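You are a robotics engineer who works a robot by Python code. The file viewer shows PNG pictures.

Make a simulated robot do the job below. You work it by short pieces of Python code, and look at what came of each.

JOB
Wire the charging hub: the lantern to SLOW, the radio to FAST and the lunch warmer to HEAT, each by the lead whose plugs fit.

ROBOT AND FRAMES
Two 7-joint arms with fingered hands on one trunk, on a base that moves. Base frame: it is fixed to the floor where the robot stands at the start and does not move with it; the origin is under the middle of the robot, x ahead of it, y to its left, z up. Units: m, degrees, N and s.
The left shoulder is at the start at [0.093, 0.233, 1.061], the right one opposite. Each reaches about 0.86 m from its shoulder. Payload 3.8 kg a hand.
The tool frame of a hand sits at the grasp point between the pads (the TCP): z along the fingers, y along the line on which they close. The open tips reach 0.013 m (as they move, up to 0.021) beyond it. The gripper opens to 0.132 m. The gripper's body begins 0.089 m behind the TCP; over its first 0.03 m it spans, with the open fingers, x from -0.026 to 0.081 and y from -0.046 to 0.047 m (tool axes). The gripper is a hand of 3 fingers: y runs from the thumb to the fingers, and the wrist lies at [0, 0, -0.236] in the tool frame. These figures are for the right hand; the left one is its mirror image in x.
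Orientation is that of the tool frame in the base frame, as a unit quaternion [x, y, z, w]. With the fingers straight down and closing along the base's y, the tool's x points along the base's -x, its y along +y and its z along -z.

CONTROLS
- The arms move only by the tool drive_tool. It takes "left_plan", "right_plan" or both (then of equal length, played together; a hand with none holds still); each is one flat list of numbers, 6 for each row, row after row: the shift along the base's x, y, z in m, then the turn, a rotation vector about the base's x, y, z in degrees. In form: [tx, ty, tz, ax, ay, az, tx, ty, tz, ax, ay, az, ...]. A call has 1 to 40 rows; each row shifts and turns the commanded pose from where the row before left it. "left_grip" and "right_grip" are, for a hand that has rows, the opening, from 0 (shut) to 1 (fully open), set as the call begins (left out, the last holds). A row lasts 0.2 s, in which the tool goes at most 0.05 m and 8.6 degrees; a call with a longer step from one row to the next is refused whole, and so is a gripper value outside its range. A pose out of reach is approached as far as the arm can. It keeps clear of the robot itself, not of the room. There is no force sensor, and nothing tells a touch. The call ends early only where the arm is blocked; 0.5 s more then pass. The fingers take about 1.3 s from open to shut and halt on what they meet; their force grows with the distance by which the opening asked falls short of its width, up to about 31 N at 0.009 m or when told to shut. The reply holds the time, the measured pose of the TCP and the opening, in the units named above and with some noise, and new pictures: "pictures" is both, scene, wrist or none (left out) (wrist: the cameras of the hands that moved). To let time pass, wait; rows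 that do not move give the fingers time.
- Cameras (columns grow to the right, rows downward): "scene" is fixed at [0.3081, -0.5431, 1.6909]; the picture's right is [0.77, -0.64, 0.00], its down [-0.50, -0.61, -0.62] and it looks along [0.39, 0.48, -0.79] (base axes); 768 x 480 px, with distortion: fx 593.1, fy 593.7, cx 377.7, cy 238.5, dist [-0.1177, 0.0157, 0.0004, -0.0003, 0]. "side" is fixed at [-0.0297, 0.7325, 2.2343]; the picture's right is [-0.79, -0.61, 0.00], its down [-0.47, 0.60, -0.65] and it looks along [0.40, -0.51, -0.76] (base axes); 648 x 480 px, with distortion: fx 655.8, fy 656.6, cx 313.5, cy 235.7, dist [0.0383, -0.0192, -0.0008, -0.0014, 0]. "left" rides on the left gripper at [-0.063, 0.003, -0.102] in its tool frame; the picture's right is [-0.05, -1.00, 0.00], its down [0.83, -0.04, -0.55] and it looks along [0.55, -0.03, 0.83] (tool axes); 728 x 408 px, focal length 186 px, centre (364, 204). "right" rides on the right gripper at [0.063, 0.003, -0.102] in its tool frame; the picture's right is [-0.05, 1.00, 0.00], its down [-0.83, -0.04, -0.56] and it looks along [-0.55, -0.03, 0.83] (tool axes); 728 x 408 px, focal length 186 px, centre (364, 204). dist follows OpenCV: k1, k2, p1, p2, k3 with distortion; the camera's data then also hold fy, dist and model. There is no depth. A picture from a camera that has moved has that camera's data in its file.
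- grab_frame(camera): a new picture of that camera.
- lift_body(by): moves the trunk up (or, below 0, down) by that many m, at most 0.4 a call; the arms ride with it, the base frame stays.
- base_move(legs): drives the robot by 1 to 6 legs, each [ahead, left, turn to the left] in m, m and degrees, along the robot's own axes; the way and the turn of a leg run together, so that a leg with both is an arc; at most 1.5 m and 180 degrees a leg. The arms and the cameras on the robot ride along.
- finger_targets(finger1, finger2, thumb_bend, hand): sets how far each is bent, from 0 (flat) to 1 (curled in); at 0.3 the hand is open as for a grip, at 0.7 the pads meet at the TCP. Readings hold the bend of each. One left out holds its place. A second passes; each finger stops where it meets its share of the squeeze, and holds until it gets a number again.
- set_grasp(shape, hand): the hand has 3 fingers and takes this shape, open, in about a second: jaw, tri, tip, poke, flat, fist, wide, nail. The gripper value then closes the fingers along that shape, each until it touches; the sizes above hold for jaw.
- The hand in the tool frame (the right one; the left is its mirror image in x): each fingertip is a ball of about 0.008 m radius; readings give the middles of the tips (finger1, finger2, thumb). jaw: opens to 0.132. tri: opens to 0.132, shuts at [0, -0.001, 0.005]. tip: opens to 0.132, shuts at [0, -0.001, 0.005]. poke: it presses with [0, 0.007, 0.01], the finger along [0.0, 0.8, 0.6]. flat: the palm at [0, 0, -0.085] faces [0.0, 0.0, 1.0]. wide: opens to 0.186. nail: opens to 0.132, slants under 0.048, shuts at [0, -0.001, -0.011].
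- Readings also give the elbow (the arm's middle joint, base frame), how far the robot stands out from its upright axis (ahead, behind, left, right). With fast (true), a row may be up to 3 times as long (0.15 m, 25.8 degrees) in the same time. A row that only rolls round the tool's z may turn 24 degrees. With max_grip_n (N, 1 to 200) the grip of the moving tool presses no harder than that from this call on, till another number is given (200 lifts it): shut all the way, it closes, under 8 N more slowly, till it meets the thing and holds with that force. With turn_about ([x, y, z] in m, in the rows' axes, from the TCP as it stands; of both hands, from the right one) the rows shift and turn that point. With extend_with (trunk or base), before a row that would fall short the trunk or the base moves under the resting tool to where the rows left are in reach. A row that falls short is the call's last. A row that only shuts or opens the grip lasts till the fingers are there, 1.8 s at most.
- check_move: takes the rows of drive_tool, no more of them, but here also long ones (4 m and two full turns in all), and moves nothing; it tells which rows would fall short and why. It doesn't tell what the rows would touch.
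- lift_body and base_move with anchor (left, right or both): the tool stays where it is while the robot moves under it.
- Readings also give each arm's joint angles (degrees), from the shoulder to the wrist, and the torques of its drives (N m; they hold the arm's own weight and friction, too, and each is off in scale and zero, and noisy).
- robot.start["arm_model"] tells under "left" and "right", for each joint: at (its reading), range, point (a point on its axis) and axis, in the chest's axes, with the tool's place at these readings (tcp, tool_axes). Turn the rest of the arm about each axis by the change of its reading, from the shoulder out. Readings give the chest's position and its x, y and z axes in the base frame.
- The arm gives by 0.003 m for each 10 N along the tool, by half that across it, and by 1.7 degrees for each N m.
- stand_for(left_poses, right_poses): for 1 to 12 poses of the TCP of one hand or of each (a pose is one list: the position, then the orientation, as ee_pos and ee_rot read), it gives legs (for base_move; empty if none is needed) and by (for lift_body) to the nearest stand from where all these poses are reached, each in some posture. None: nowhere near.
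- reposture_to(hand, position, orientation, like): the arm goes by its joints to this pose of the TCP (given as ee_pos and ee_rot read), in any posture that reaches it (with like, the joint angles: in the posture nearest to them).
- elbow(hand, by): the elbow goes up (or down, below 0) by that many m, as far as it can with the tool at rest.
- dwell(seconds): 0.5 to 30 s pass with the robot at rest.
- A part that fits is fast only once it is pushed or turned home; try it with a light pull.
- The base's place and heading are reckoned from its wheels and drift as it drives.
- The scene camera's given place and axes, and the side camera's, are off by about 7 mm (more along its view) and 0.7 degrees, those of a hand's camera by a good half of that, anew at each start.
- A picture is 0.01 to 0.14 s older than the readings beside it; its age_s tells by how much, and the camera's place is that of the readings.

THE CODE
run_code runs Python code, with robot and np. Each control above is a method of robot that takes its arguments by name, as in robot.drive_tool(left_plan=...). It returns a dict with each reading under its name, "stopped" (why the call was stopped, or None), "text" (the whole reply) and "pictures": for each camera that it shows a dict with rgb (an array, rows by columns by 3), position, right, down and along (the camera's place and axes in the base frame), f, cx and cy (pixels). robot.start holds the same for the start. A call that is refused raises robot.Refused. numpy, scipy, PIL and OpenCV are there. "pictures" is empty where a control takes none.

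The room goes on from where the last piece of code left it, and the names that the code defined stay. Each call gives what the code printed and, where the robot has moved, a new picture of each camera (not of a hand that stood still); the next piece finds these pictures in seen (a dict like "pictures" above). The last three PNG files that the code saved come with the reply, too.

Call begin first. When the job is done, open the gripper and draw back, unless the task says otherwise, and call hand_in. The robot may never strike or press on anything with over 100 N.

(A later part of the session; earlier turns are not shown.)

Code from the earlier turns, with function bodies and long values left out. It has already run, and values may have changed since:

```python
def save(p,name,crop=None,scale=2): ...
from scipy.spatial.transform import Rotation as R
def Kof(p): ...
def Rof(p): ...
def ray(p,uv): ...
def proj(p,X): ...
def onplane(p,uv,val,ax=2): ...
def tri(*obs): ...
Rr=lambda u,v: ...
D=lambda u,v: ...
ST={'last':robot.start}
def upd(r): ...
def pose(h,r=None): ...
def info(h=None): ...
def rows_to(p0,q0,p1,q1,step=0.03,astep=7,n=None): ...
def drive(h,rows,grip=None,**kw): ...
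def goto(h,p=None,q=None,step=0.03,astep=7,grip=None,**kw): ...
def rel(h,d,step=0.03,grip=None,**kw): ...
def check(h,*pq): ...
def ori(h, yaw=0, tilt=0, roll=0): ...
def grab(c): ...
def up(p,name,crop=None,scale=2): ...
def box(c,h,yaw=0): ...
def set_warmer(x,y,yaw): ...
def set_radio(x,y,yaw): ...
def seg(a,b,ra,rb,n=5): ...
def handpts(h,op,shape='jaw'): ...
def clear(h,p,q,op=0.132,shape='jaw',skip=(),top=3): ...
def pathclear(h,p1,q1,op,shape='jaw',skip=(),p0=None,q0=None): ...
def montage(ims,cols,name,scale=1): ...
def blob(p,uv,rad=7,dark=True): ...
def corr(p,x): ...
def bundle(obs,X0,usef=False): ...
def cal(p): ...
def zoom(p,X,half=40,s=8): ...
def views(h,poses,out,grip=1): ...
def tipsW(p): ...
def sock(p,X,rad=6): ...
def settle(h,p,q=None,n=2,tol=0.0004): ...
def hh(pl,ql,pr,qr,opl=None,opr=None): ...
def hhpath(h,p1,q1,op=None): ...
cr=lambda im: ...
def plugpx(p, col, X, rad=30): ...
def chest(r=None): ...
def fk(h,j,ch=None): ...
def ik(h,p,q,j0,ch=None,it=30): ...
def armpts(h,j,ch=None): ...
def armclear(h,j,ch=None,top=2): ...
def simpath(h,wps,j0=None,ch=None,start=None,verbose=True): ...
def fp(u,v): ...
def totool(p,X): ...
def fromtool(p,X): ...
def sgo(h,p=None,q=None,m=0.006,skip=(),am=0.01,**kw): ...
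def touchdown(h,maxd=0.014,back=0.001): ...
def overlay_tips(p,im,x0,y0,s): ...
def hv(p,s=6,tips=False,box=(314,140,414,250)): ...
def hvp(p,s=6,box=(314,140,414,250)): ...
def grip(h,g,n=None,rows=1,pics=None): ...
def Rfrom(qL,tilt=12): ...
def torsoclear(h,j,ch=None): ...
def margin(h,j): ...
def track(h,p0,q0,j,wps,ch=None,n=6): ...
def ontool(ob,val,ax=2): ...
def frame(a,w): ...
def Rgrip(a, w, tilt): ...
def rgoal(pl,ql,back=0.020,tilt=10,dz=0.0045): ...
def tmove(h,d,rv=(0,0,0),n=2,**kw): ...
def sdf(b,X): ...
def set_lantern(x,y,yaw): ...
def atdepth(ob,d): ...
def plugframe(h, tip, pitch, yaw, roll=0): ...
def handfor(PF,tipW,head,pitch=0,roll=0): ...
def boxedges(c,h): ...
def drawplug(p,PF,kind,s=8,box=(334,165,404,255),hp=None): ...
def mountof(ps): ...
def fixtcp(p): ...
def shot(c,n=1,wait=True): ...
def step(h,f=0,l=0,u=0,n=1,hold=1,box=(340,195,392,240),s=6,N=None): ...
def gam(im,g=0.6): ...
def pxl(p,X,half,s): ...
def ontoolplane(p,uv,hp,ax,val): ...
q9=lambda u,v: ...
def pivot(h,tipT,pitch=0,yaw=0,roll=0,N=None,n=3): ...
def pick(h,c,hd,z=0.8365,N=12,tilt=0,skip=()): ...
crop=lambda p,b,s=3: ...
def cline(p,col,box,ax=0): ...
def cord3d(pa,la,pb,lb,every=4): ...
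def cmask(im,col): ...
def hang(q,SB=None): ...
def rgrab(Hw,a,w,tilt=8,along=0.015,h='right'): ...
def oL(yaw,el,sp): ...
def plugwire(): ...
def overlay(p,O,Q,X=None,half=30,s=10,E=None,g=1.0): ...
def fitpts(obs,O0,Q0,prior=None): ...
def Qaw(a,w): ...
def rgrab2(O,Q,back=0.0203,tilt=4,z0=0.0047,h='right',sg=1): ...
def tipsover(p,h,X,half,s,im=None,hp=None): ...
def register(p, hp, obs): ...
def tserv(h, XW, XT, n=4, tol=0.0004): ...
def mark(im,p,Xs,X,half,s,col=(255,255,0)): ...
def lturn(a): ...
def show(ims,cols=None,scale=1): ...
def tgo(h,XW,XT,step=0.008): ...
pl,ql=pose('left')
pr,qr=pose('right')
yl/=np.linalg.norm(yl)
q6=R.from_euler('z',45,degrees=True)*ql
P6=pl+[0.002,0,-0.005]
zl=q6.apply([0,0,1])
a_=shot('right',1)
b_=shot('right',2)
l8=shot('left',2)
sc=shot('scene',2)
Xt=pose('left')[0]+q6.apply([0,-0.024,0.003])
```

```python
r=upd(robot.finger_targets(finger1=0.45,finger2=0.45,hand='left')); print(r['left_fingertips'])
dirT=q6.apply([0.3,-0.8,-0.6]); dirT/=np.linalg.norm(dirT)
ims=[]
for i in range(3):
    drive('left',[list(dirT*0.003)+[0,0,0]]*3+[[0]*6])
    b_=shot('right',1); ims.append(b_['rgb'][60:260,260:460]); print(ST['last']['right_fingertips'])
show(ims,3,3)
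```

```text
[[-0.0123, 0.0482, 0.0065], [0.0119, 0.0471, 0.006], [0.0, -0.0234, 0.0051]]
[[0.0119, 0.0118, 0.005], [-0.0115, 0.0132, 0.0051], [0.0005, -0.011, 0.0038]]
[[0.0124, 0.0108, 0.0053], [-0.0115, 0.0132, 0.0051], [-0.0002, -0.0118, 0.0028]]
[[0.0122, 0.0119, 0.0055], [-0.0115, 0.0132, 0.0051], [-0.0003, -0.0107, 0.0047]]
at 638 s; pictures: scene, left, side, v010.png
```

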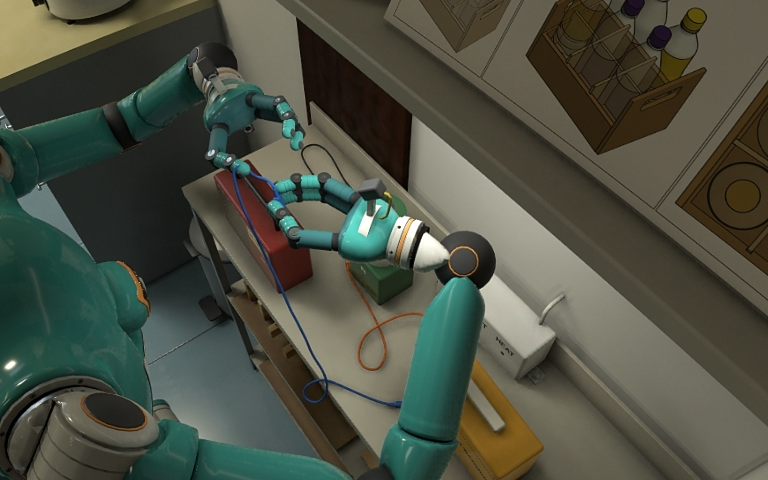

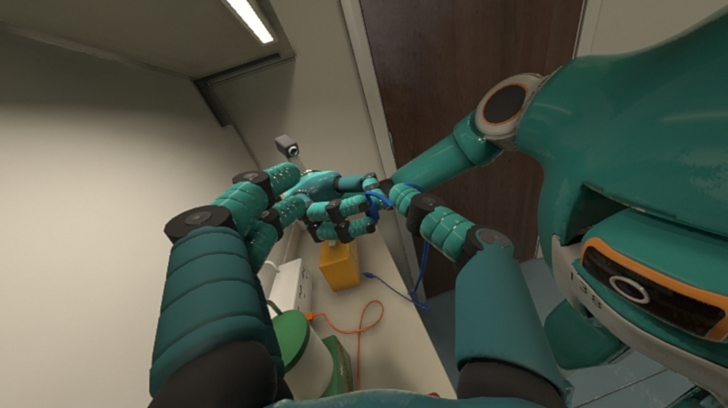

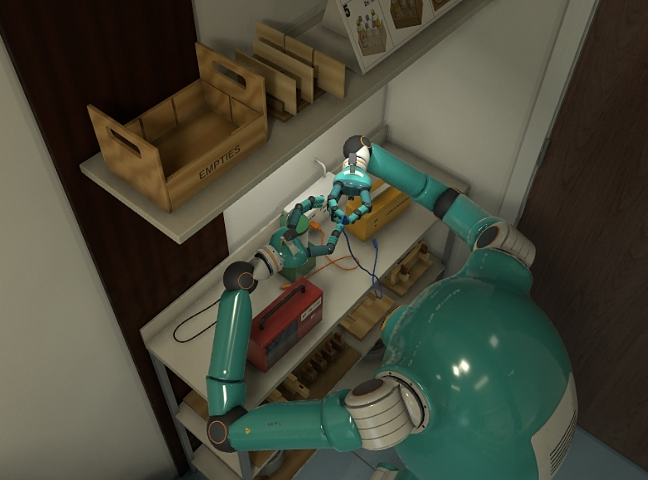

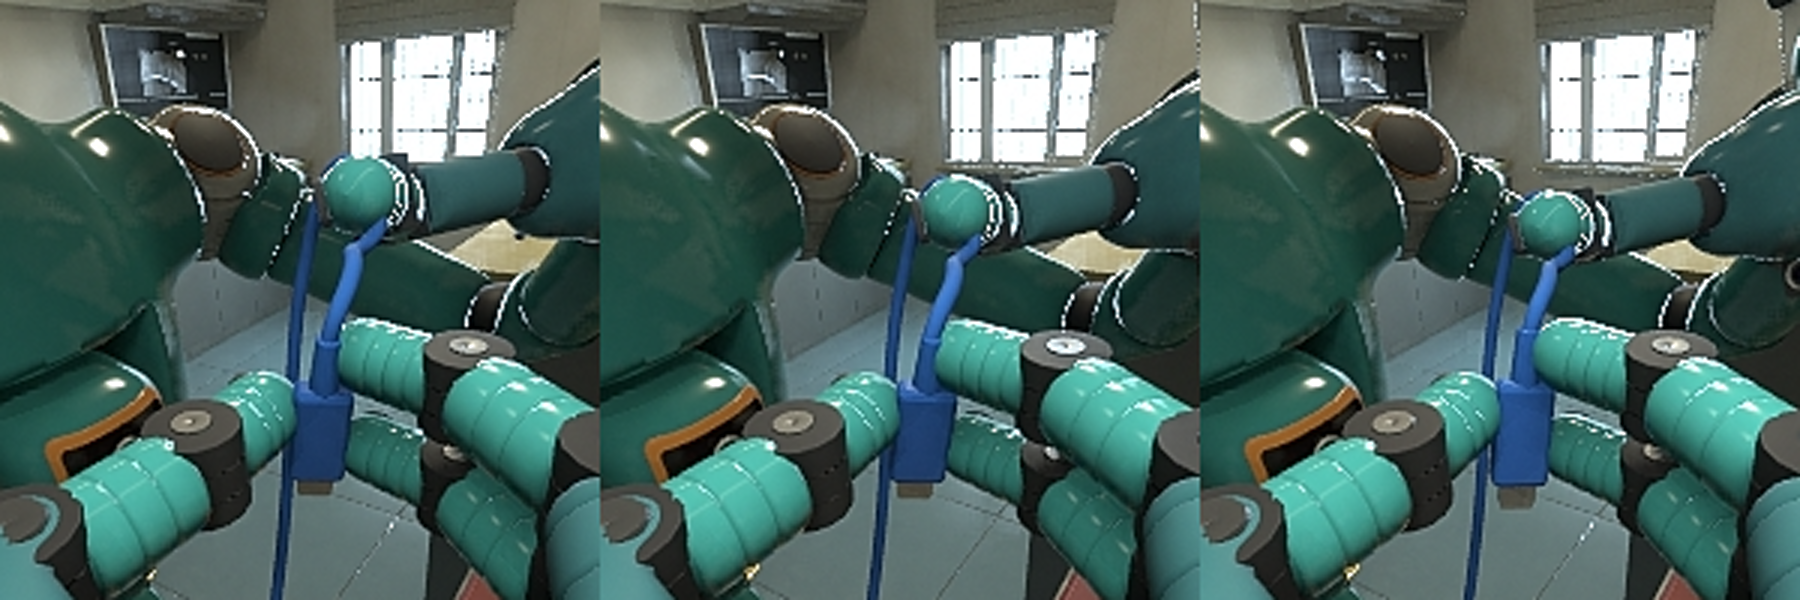

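```python
drive('left',[list(-dirT*0.004)+[0,0,0]]*3+[[0]*6])
pl,ql=pose('left'); pr,qr=pose('right')
Tt=np.array([0,-0.0234,0.004]); TW=pl+ql.apply(Tt); Hn=pr+qr.apply([0.018,0.002,0.005])
ax=ql.apply([0,0.8,0.6]); print('hinge-thumb',Hn-TW,np.linalg.norm(Hn-TW),ax)
def hhL(P,q,fo=0.048):
    a=handpts('left',0.031); a2=handpts('left',2*fo-0.016); n=len(a)
    A=np.vstack([a[a[:,1]<0],a2[a2[:,1]>=0]]); b=handpts('right',0.008)
    AW=q.apply(A[:,:3])+P; B=qr.apply(b[:,:3])+pr
    return float((np.linalg.norm(AW[:,None]-B[None],axis=2)-A[:,3][:,None]-b[:,3][None]).min())
ah=ax.copy(); ah[2]=0; ah/=np.linalg.norm(ah)
for ang in (-50,-25,25,50):
    for up in (0.02,0.0):
        q=R.from_rotvec(ah*ang,degrees=True)*ql; T2=Hn-0.036*ah+[0,0,up]; P=T2-q.apply(Tt)
        print(ang,up,'z',q.apply([0,0,1]).round(2),'hh %.3f'%hhL(P,q),clear('left',P,q,0.08,top=1),simpath('left',[(P,q)],verbose=False)[1:])
```

```text
hinge-thumb [ 0.0109 -0.0413 -0.015 ] 0.04531105221644959 [ 0.5875 -0.7465  0.3123]
-50 0.02 z [ 0.02 -0.76  0.66] hh -0.001 [(0.0069, 'rhandle')] (np.float64(2.6253959347770263e-06), (0.01, 'rhandle'))
-50 0.0 z [ 0.02 -0.76  0.66] hh -0.001 [(-0.0004, 'radio')] (np.float64(2.743759263079264e-06), (-0.001, 'rhandle'))
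-25 0.02 z [-0.16 -0.9   0.4 ] hh 0.012 [(0.0434, 'rhandle')] (np.float64(4.548586558666765e-07), (0.027, 'rhandle'))
-25 0.0 z [-0.16 -0.9   0.4 ] hh 0.005 [(0.0236, 'rhandle')] (np.float64(7.406614498369768e-07), (0.014, 'rhandle'))
25 0.02 z [-0.21 -0.94 -0.27] hh 0.030 [(0.0708, 'shelf')] (np.float64(4.389117897252887e-07), (0.076, 'shelf'))
25 0.0 z [-0.21 -0.94 -0.27] hh 0.021 [(0.0908, 'shelf')] (np.float64(5.603427795234702e-07), (0.096, 'radio'))
50 0.02 z [-0.07 -0.83 -0.56] hh 0.030 [(0.0075, 'shelf')] (np.float64(2.399795829867747e-06), (0.012, 'shelf'))
50 0.0 z [-0.07 -0.83 -0.56] hh 0.023 [(0.0251, 'shelf')] (np.float64(2.4826046905022897e-06), (0.03, 'shelf'))
at 641 s; pictures: scene, left, side
```

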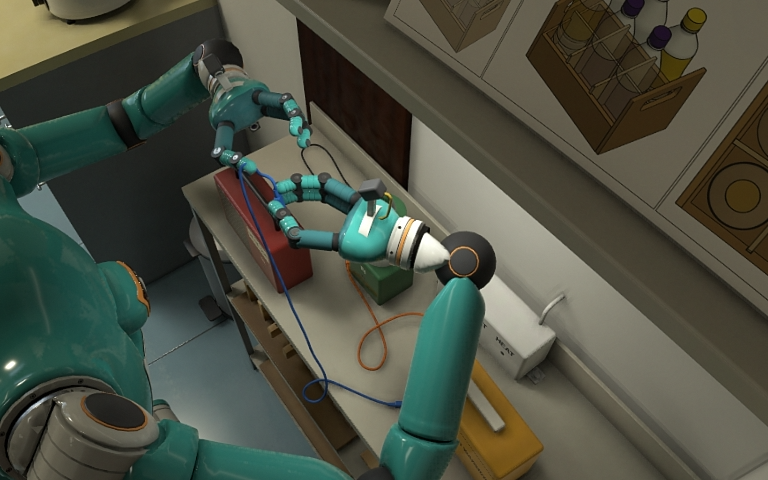

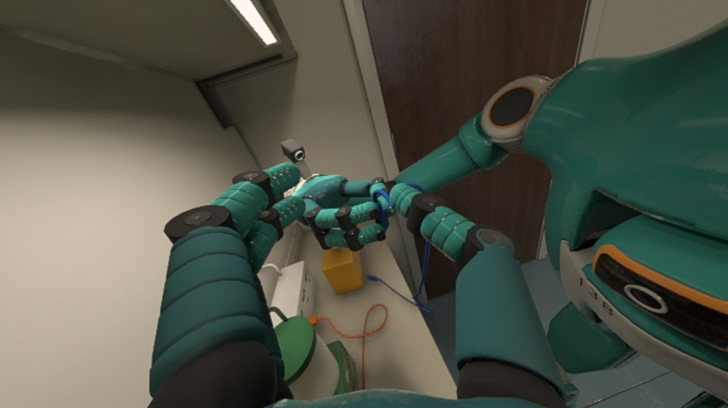

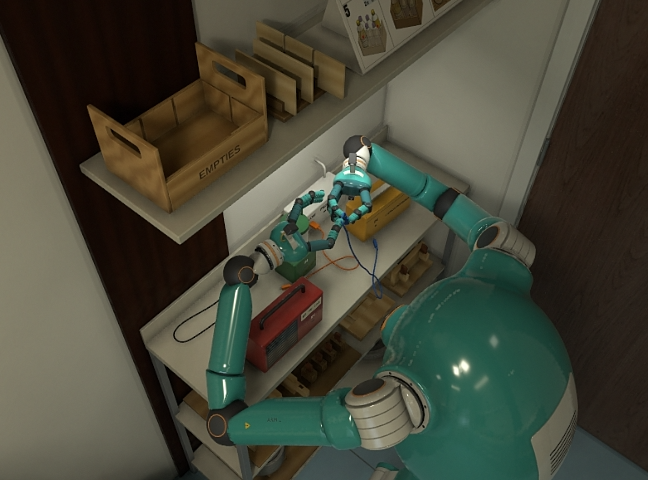

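```python
ims=[]
for ang,up,dist in [(25,0.004,0.038),(50,-0.008,0.038)]:
    q=R.from_rotvec(ah*ang,degrees=True)*ql; T2=Hn-dist*ah+[0,0,up]; P=T2-q.apply(Tt); print(hhL(P,q))
    sgo('left',P,q,step=0.004,astep=5,skip=('hand',))
    b_=shot('right',1); ims.append(b_['rgb'][80:280,260:460]); sc=shot('scene',1); ims.append(zoom(sc,Hn,50,2)[0])
show(ims,2,4)
```

```text
0.02468951339325042
0.022199478204322283
at 648 s; pictures: scene, left, side, v011.png
```

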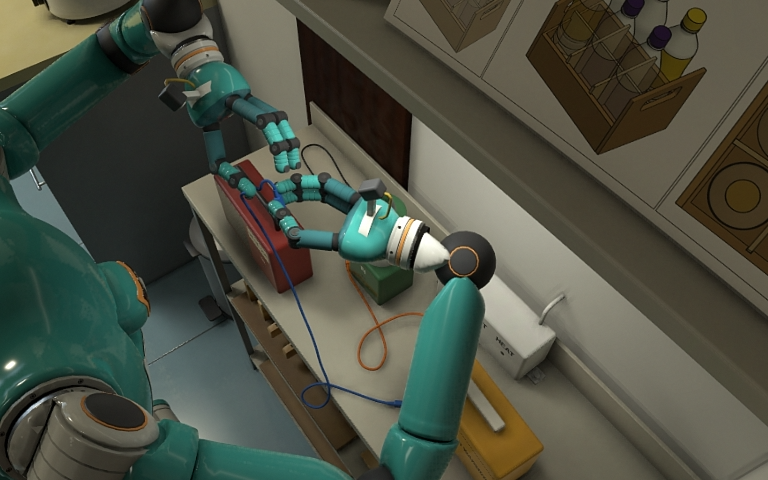

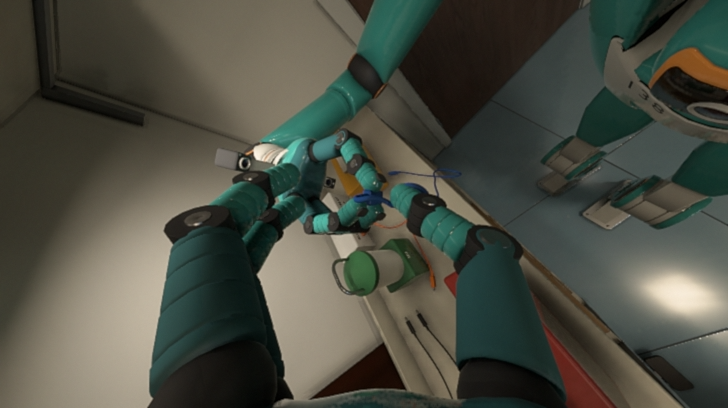

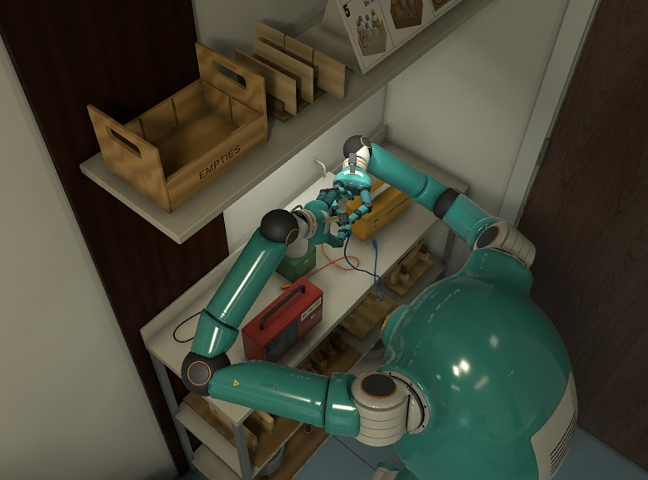

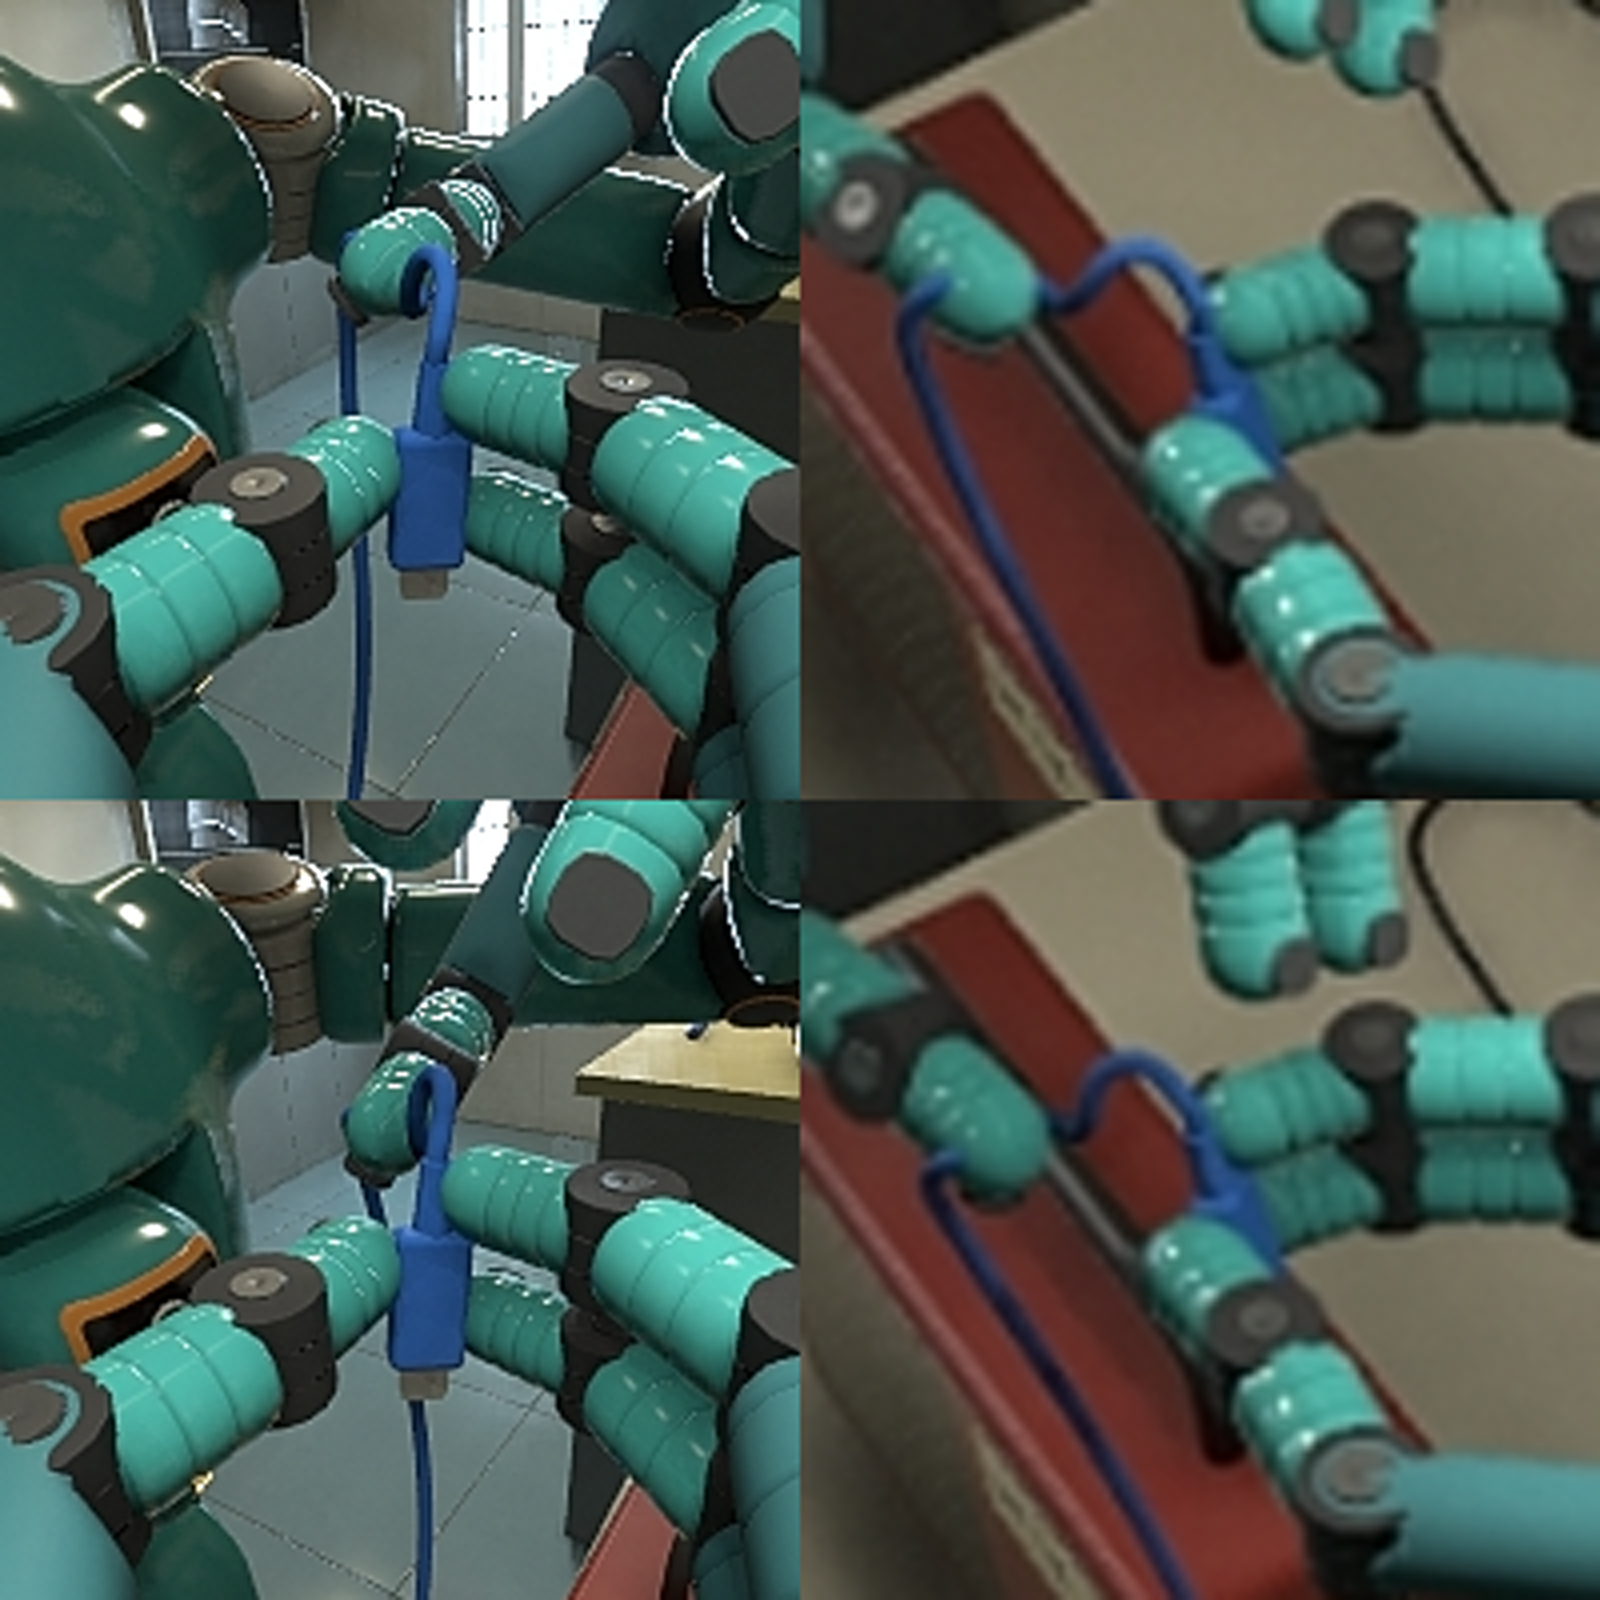

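```python
pl,ql=pose('left'); pr,qr=pose('right')
TW=pl+ql.apply(Tt); Hn=pr+qr.apply([0.018,0.002,0.005]); yr=qr.apply([0,1,0])
H2=TW+0.010*yr+0.003*ah-[0,0,0.036]
mid=(Hn+H2)/2+0.008*ah-[0,0,0.008]
for Hx in (mid,H2):
    pr=Hx-qr.apply([0.018,0.002,0.005]); print(hhL(pl,ql)); sgo('right',pr,qr,step=0.005,skip=('hand',))
ims=[]
for i in range(3):
    if i: rel('right',(0,0,-0.005),0.002)
    b_=shot('right',1); ims.append(b_['rgb'][60:260,265:465]); print(ST['last']['right_fingertips'],ST['last']['right_joint torques'])
show(ims,3,3)
```

```text
0.02742332646416905
0.03035219725118439
[[0.0122, 0.0119, 0.0055], [-0.0115, 0.0132, 0.0051], [-0.0006, -0.0111, 0.003]] [10.36, 8.41, 3.75, 3.8, 0.68, 0.21, 0.12]
[[0.0122, 0.0119, 0.0055], [-0.0115, 0.0132, 0.0051], [-0.0006, -0.0111, 0.003]] [9.85, 8.0, 3.66, 3.47, 0.67, 0.21, 0.16]
[[0.0122, 0.0119, 0.0055], [-0.0115, 0.0132, 0.0051], [-0.0006, -0.0111, 0.003]] [9.76, 8.55, 3.65, 3.06, 0.35, 0.08, 0.16]
at 657 s; pictures: scene, right, side, v012.png
```

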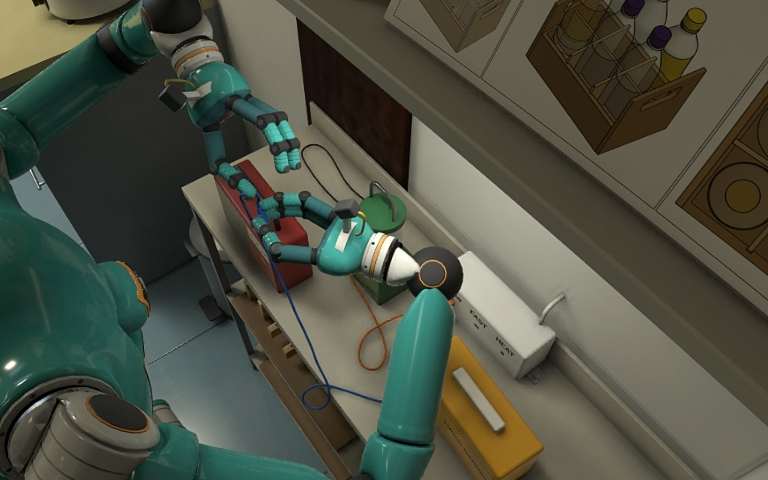

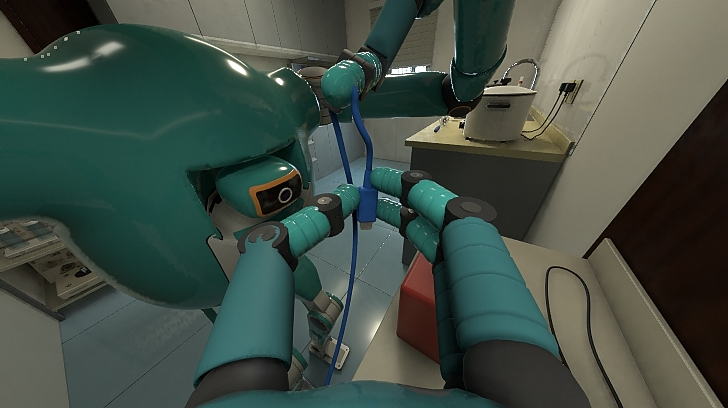

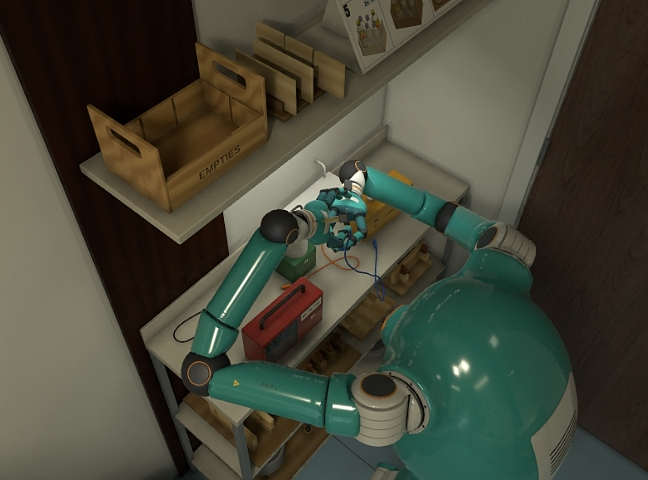

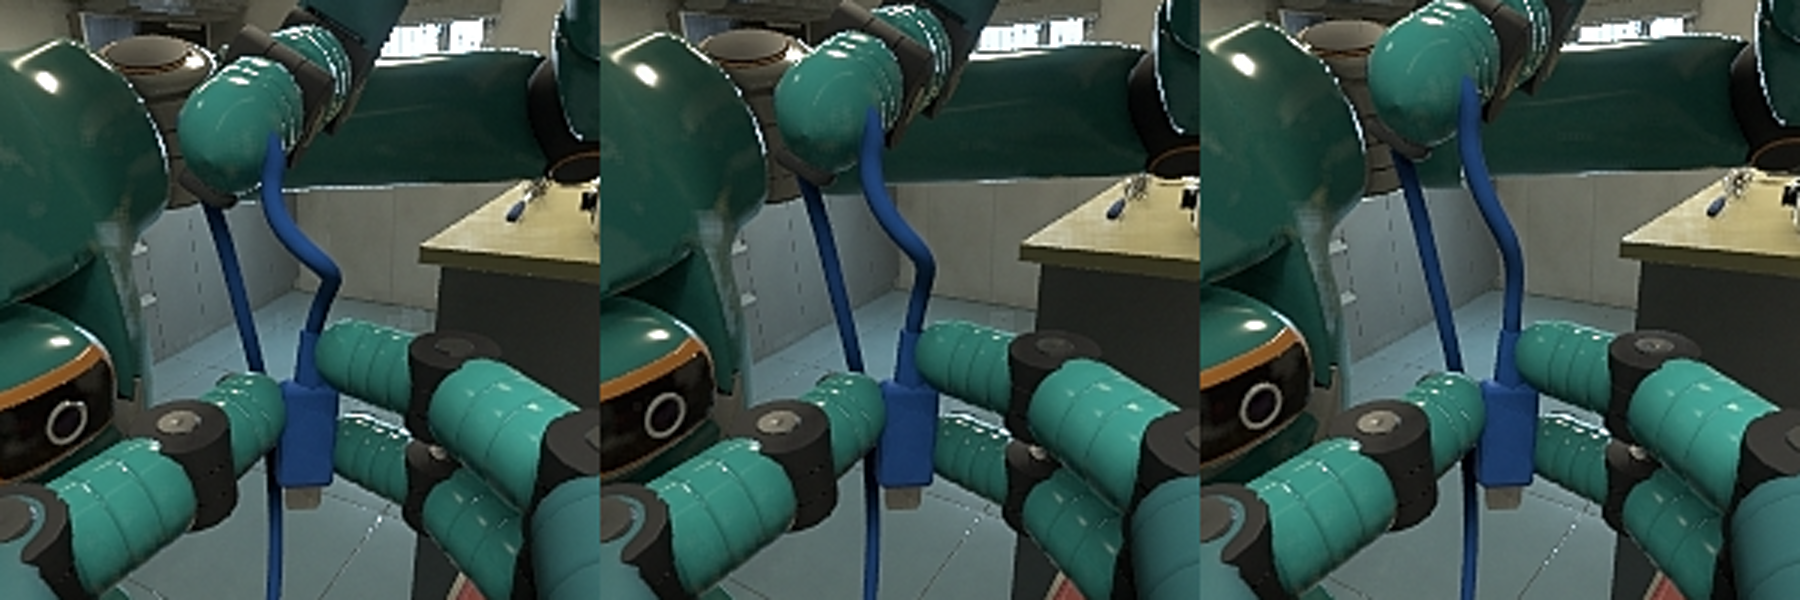

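```python
tmove('right',(0,0,0.005))
ims=[]
for i in range(6):
    drive('right',[[0,0,-0.0015,0,0,0]]*2+[[0]*6])
    b_=shot('right',1,wait=False); ims.append(b_['rgb'][30:250,285:445]); print(pose('right')[0],ST['last']['right_opening'],ST['last']['right_joint torques'])
show(ims,3,3)
```

```text
[ 0.5034 -0.0591  1.0826] 0.0073 [8.99, 7.34, 3.21, 3.11, 0.0, 0.05, 0.13]
[ 0.5033 -0.0603  1.0805] 0.0073 [9.07, 7.64, 2.45, 3.04, -0.45, -0.08, 0.13]
[ 0.5035 -0.0608  1.0778] 0.0073 [8.01, 7.95, 2.44, 2.64, -0.8, -0.19, 0.12]
[ 0.5025 -0.0591  1.0761] 0.0073 [8.4, 8.1, 1.95, 2.33, -1.14, -0.2, 0.11]
[ 0.5045 -0.0617  1.0726] 0.0073 [7.97, 8.0, 1.71, 2.1, -1.62, -0.33, 0.16]
[ 0.5048 -0.0604  1.0704] 0.0074 [6.83, 8.31, 1.28, 2.06, -2.17, -0.34, 0.15]
at 662 s; pictures: scene, right, left, side, v013.png
```

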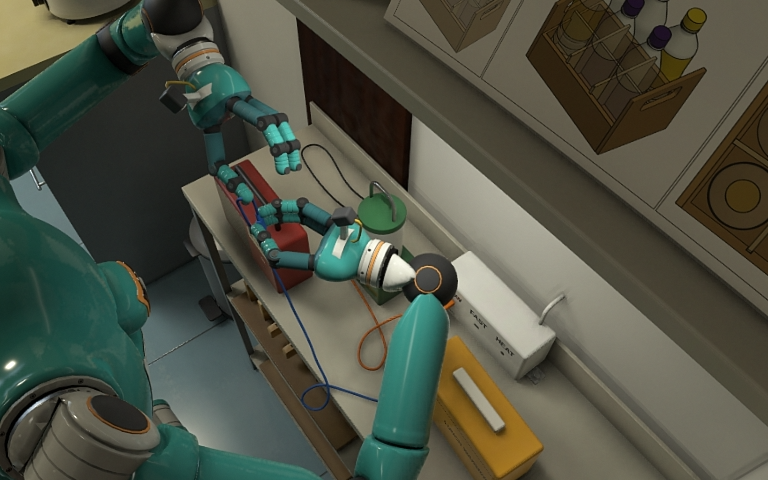

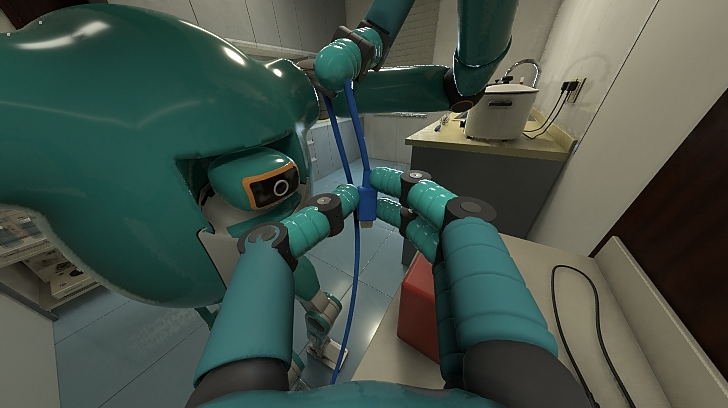

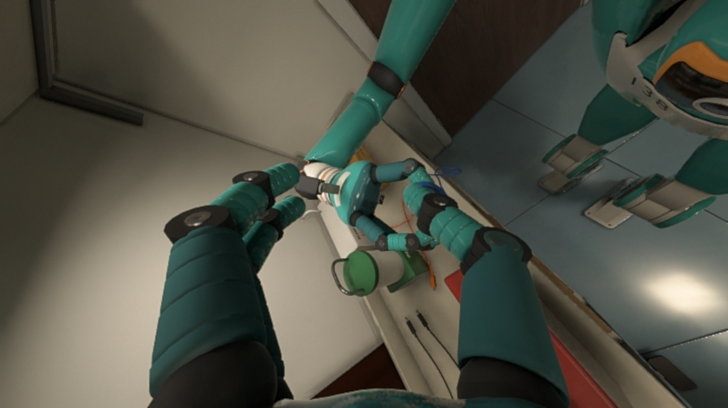

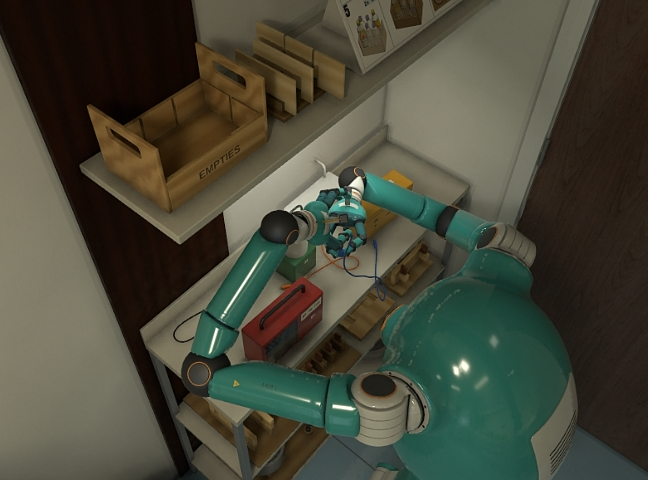

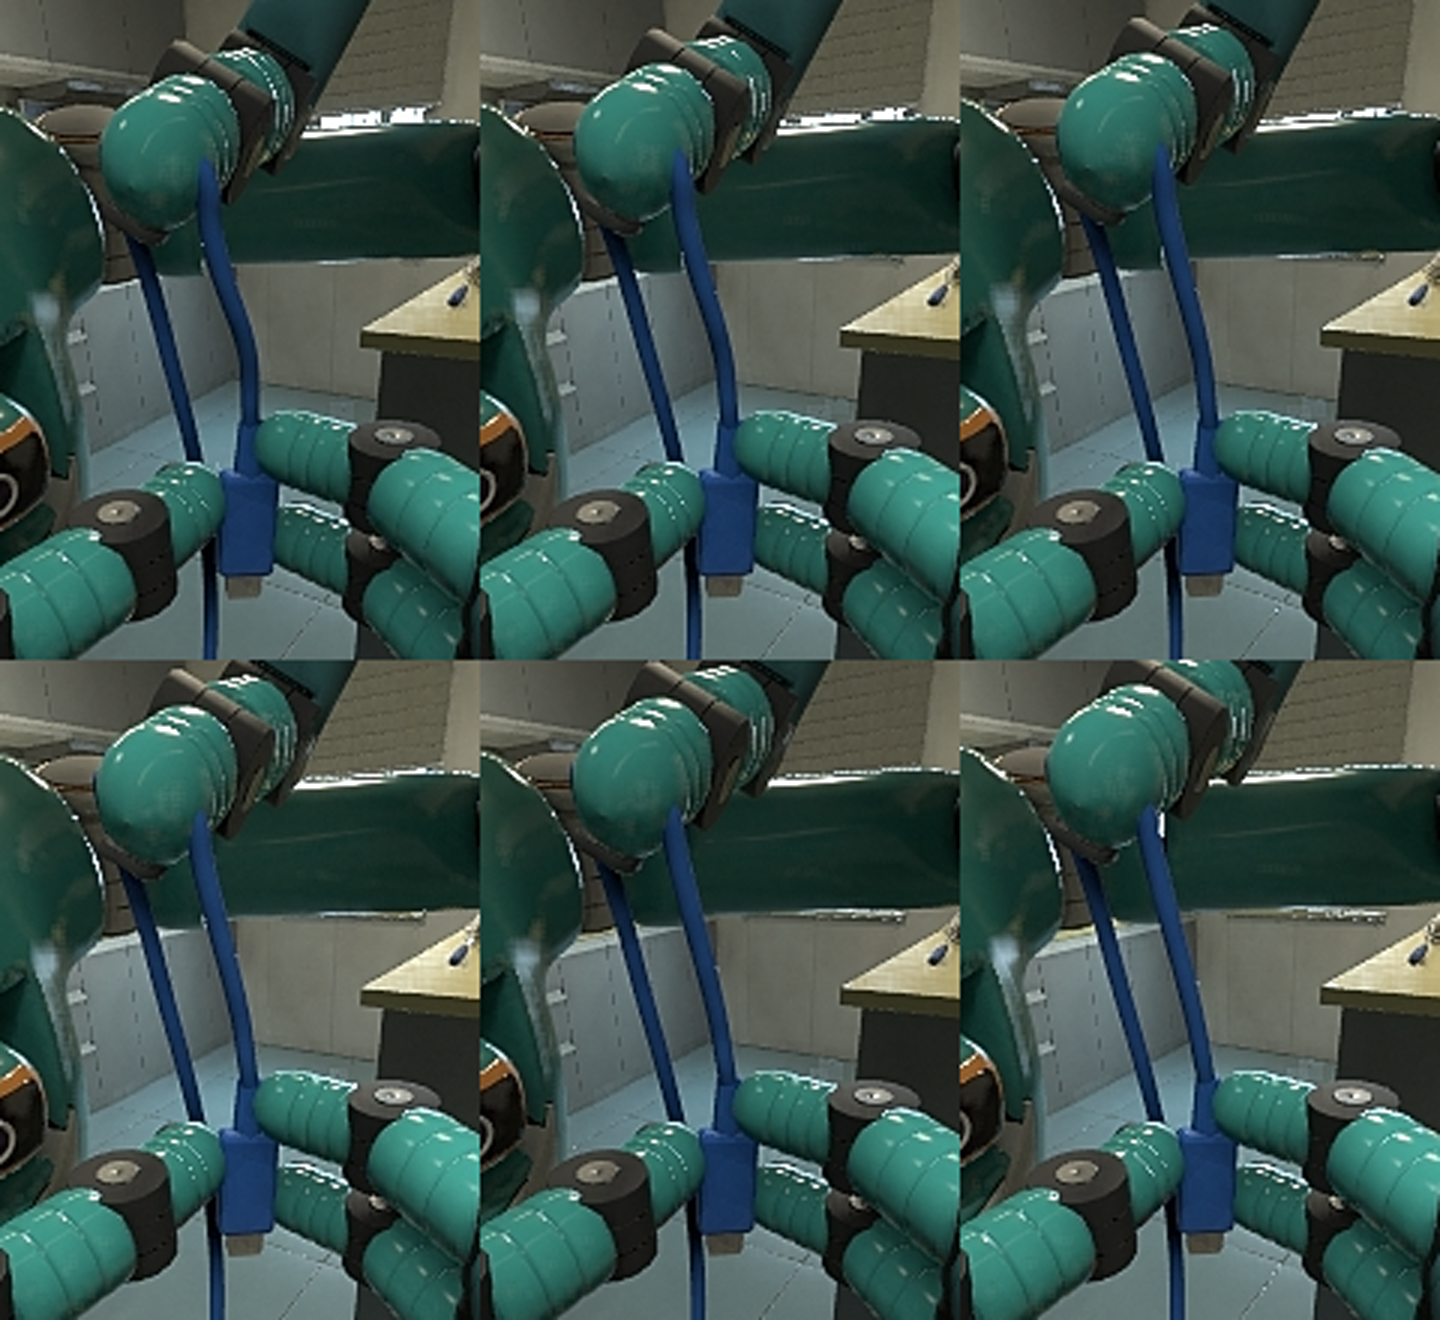

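```python
rel('right',(0,0,0.024),0.004)
pl,ql=pose('left'); pr,qr=pose('right'); TW=pl+ql.apply(Tt); print(TW, ql.inv().apply([0,0,-1]))
def qpull(hd):
    f=np.array([np.cos(np.radians(hd)),np.sin(np.radians(hd)),0]); dn=np.array([0,0,-1.])
    y=0.9*dn-0.436*f; z=0.436*dn+0.9*f
    return R.from_matrix(np.array([np.cross(y,z),y,z]).T)
for hd in (-105,-85,-65):
    qf=qpull(hd); rv=(qf*ql.inv()).as_rotvec(); print(hd,np.degrees(np.linalg.norm(rv)),qf.apply([1,0,0]).round(2))
    wps=[]
    for t in np.linspace(0,1,7)[1:]:
        q=R.from_rotvec(rv*t)*ql; P=TW-q.apply(Tt); wps.append((P,q)); print('  %.2f hh %.3f'%(t,hhL(P,q,0.074)),clear('left',P,q,0.13,top=1))
    print(simpath('left',wps,verbose=False))
```

```text
[ 0.4953 -0.0628  1.1488] [ 0.4903 -0.6714  0.5558]
-105 138.88890928750538 [-0.97  0.26  0.  ]
  0.17 hh 0.032 [(0.0306, 'shelf')]
  0.33 hh 0.032 [(0.0376, 'shelf')]
  0.50 hh 0.012 [(0.0503, 'shelf')]
  0.67 hh 0.009 [(0.065, 'shelf')]
  0.83 hh 0.010 [(0.0792, 'shelf')]
  1.00 hh 0.014 [(0.0806, 'rhandle')]
(array([ 95.222 ,  62.3052, -48.6302, 118.2091, 131.7363, -49.4423,
       145.5317]), np.float64(6.127965972878416e-05), (0.085, 'shelf'))
-85 148.79670874794624 [-1.   -0.09 -0.  ]
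  0.17 hh 0.034 [(0.0432, 'shelf')]
  0.33 hh 0.034 [(0.0596, 'shelf')]
  0.50 hh 0.018 [(0.077, 'shelf')]
  0.67 hh 0.018 [(0.0928, 'shelf')]
  0.83 hh 0.016 [(0.0816, 'rhandle')]
  1.00 hh 0.018 [(0.089, 'rhandle')]
(array([127.3488,  77.0957, -86.0058, 135.2166, 119.6481, -17.0816,
       171.9019]), np.float64(0.00016358541418994693), (0.111, 'shelf'))
-65 159.4226355837126 [-0.91 -0.42  0.  ]
  0.17 hh 0.034 [(0.0575, 'shelf')]
  0.33 hh 0.034 [(0.0869, 'shelf')]
  0.50 hh 0.025 [(0.1044, 'lhandle')]
  0.67 hh 0.021 [(0.0894, 'rhandle')]
  0.83 hh 0.016 [(0.0839, 'rhandle')]
  1.00 hh 0.024 [(0.1029, 'rhandle')]
(array([  56.0832,  -12.533 ,   -3.7445,  142.7629,   37.6727, -109.1546,
        169.2894]), np.float64(0.06954039211030373), (0.037, 'radio'))
at 664 s; pictures: scene, right, left, side
```

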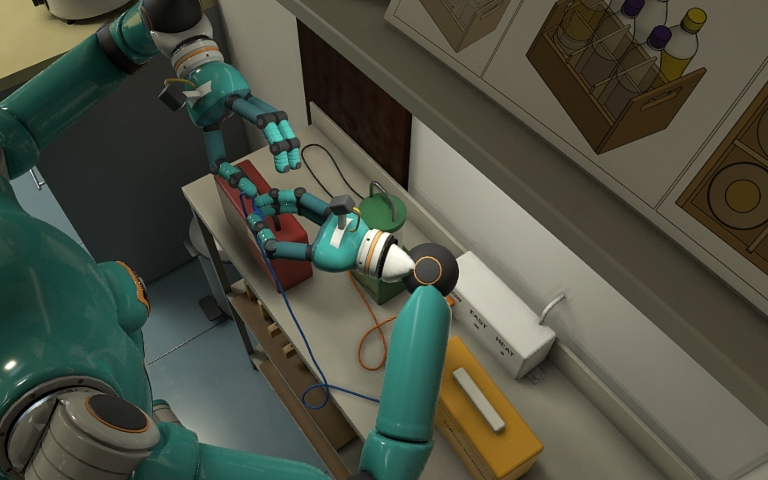

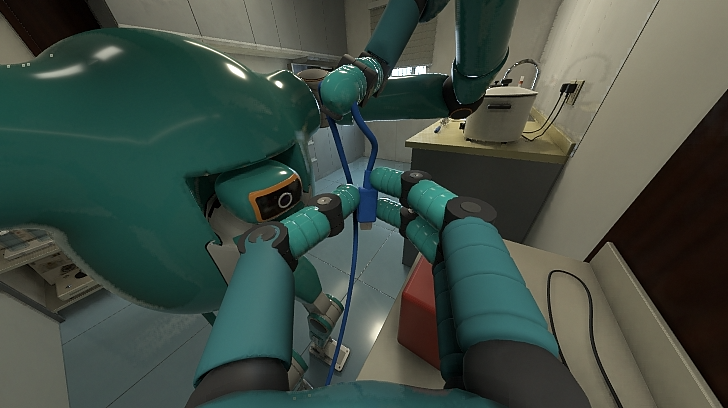

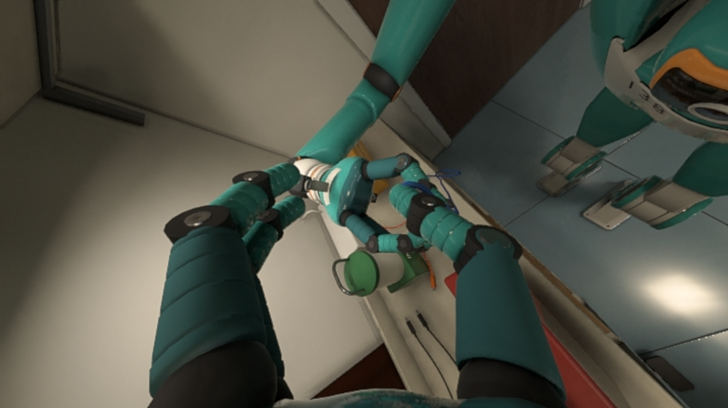

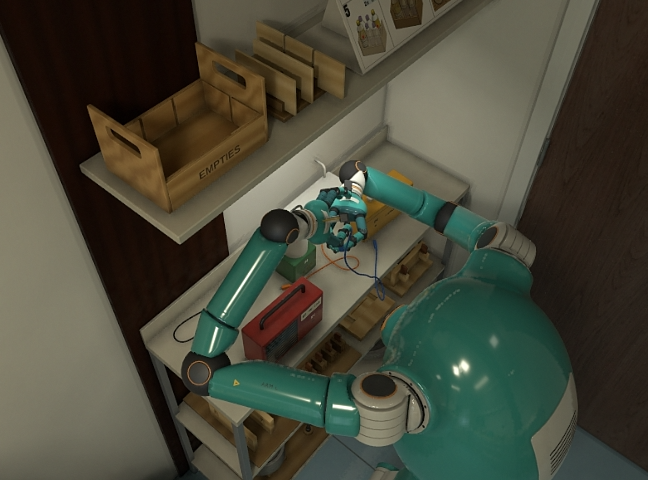

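```python
r=upd(robot.finger_targets(finger1=0.25,finger2=0.25,hand='left')); print(r['left_fingertips'])
qf=qpull(-100); rv=(qf*ql.inv()).as_rotvec(); ims=[]
for t in np.linspace(0,1,7)[1:]:
    q=R.from_rotvec(rv*t)*ql; P=TW-q.apply(Tt); pr,qr=pose('right'); print('hh',hhL(P,q,0.08))
    sgo('left',P,q,astep=6,skip=('hand',))
    if 0.4<t<0.7: tmove('right',(0,-0.005,-0.001))
    ims.append(shot('right',1,wait=False)['rgb'][30:250,265:465])
show(ims,3,3); info('left')
```

```text
[[-0.0126, 0.0732, 0.0049], [0.0125, 0.0702, 0.0051], [-0.0006, -0.0222, 0.0052]]
hh 0.033634837765452716
hh 0.034054644800134454
hh 0.017990417863251822
hh 0.021537546237741383
hh 0.025288631001295067
hh 0.025889014377614143
left pos [ 0.4969 -0.0477  1.129 ] z [-0.1536 -0.8897 -0.43  ] y [ 0.068   0.4246 -0.9028] open 0.0878 bend [0.25, 0.25, 0.63] 
   j [95.6, 65.7, -49.7, 123.2, 127.4, -43.6, 152.8] elb [0.4586, 0.4426, 1.1517] t 674.3
at 675 s; pictures: scene, right, left, side, v014.png
```

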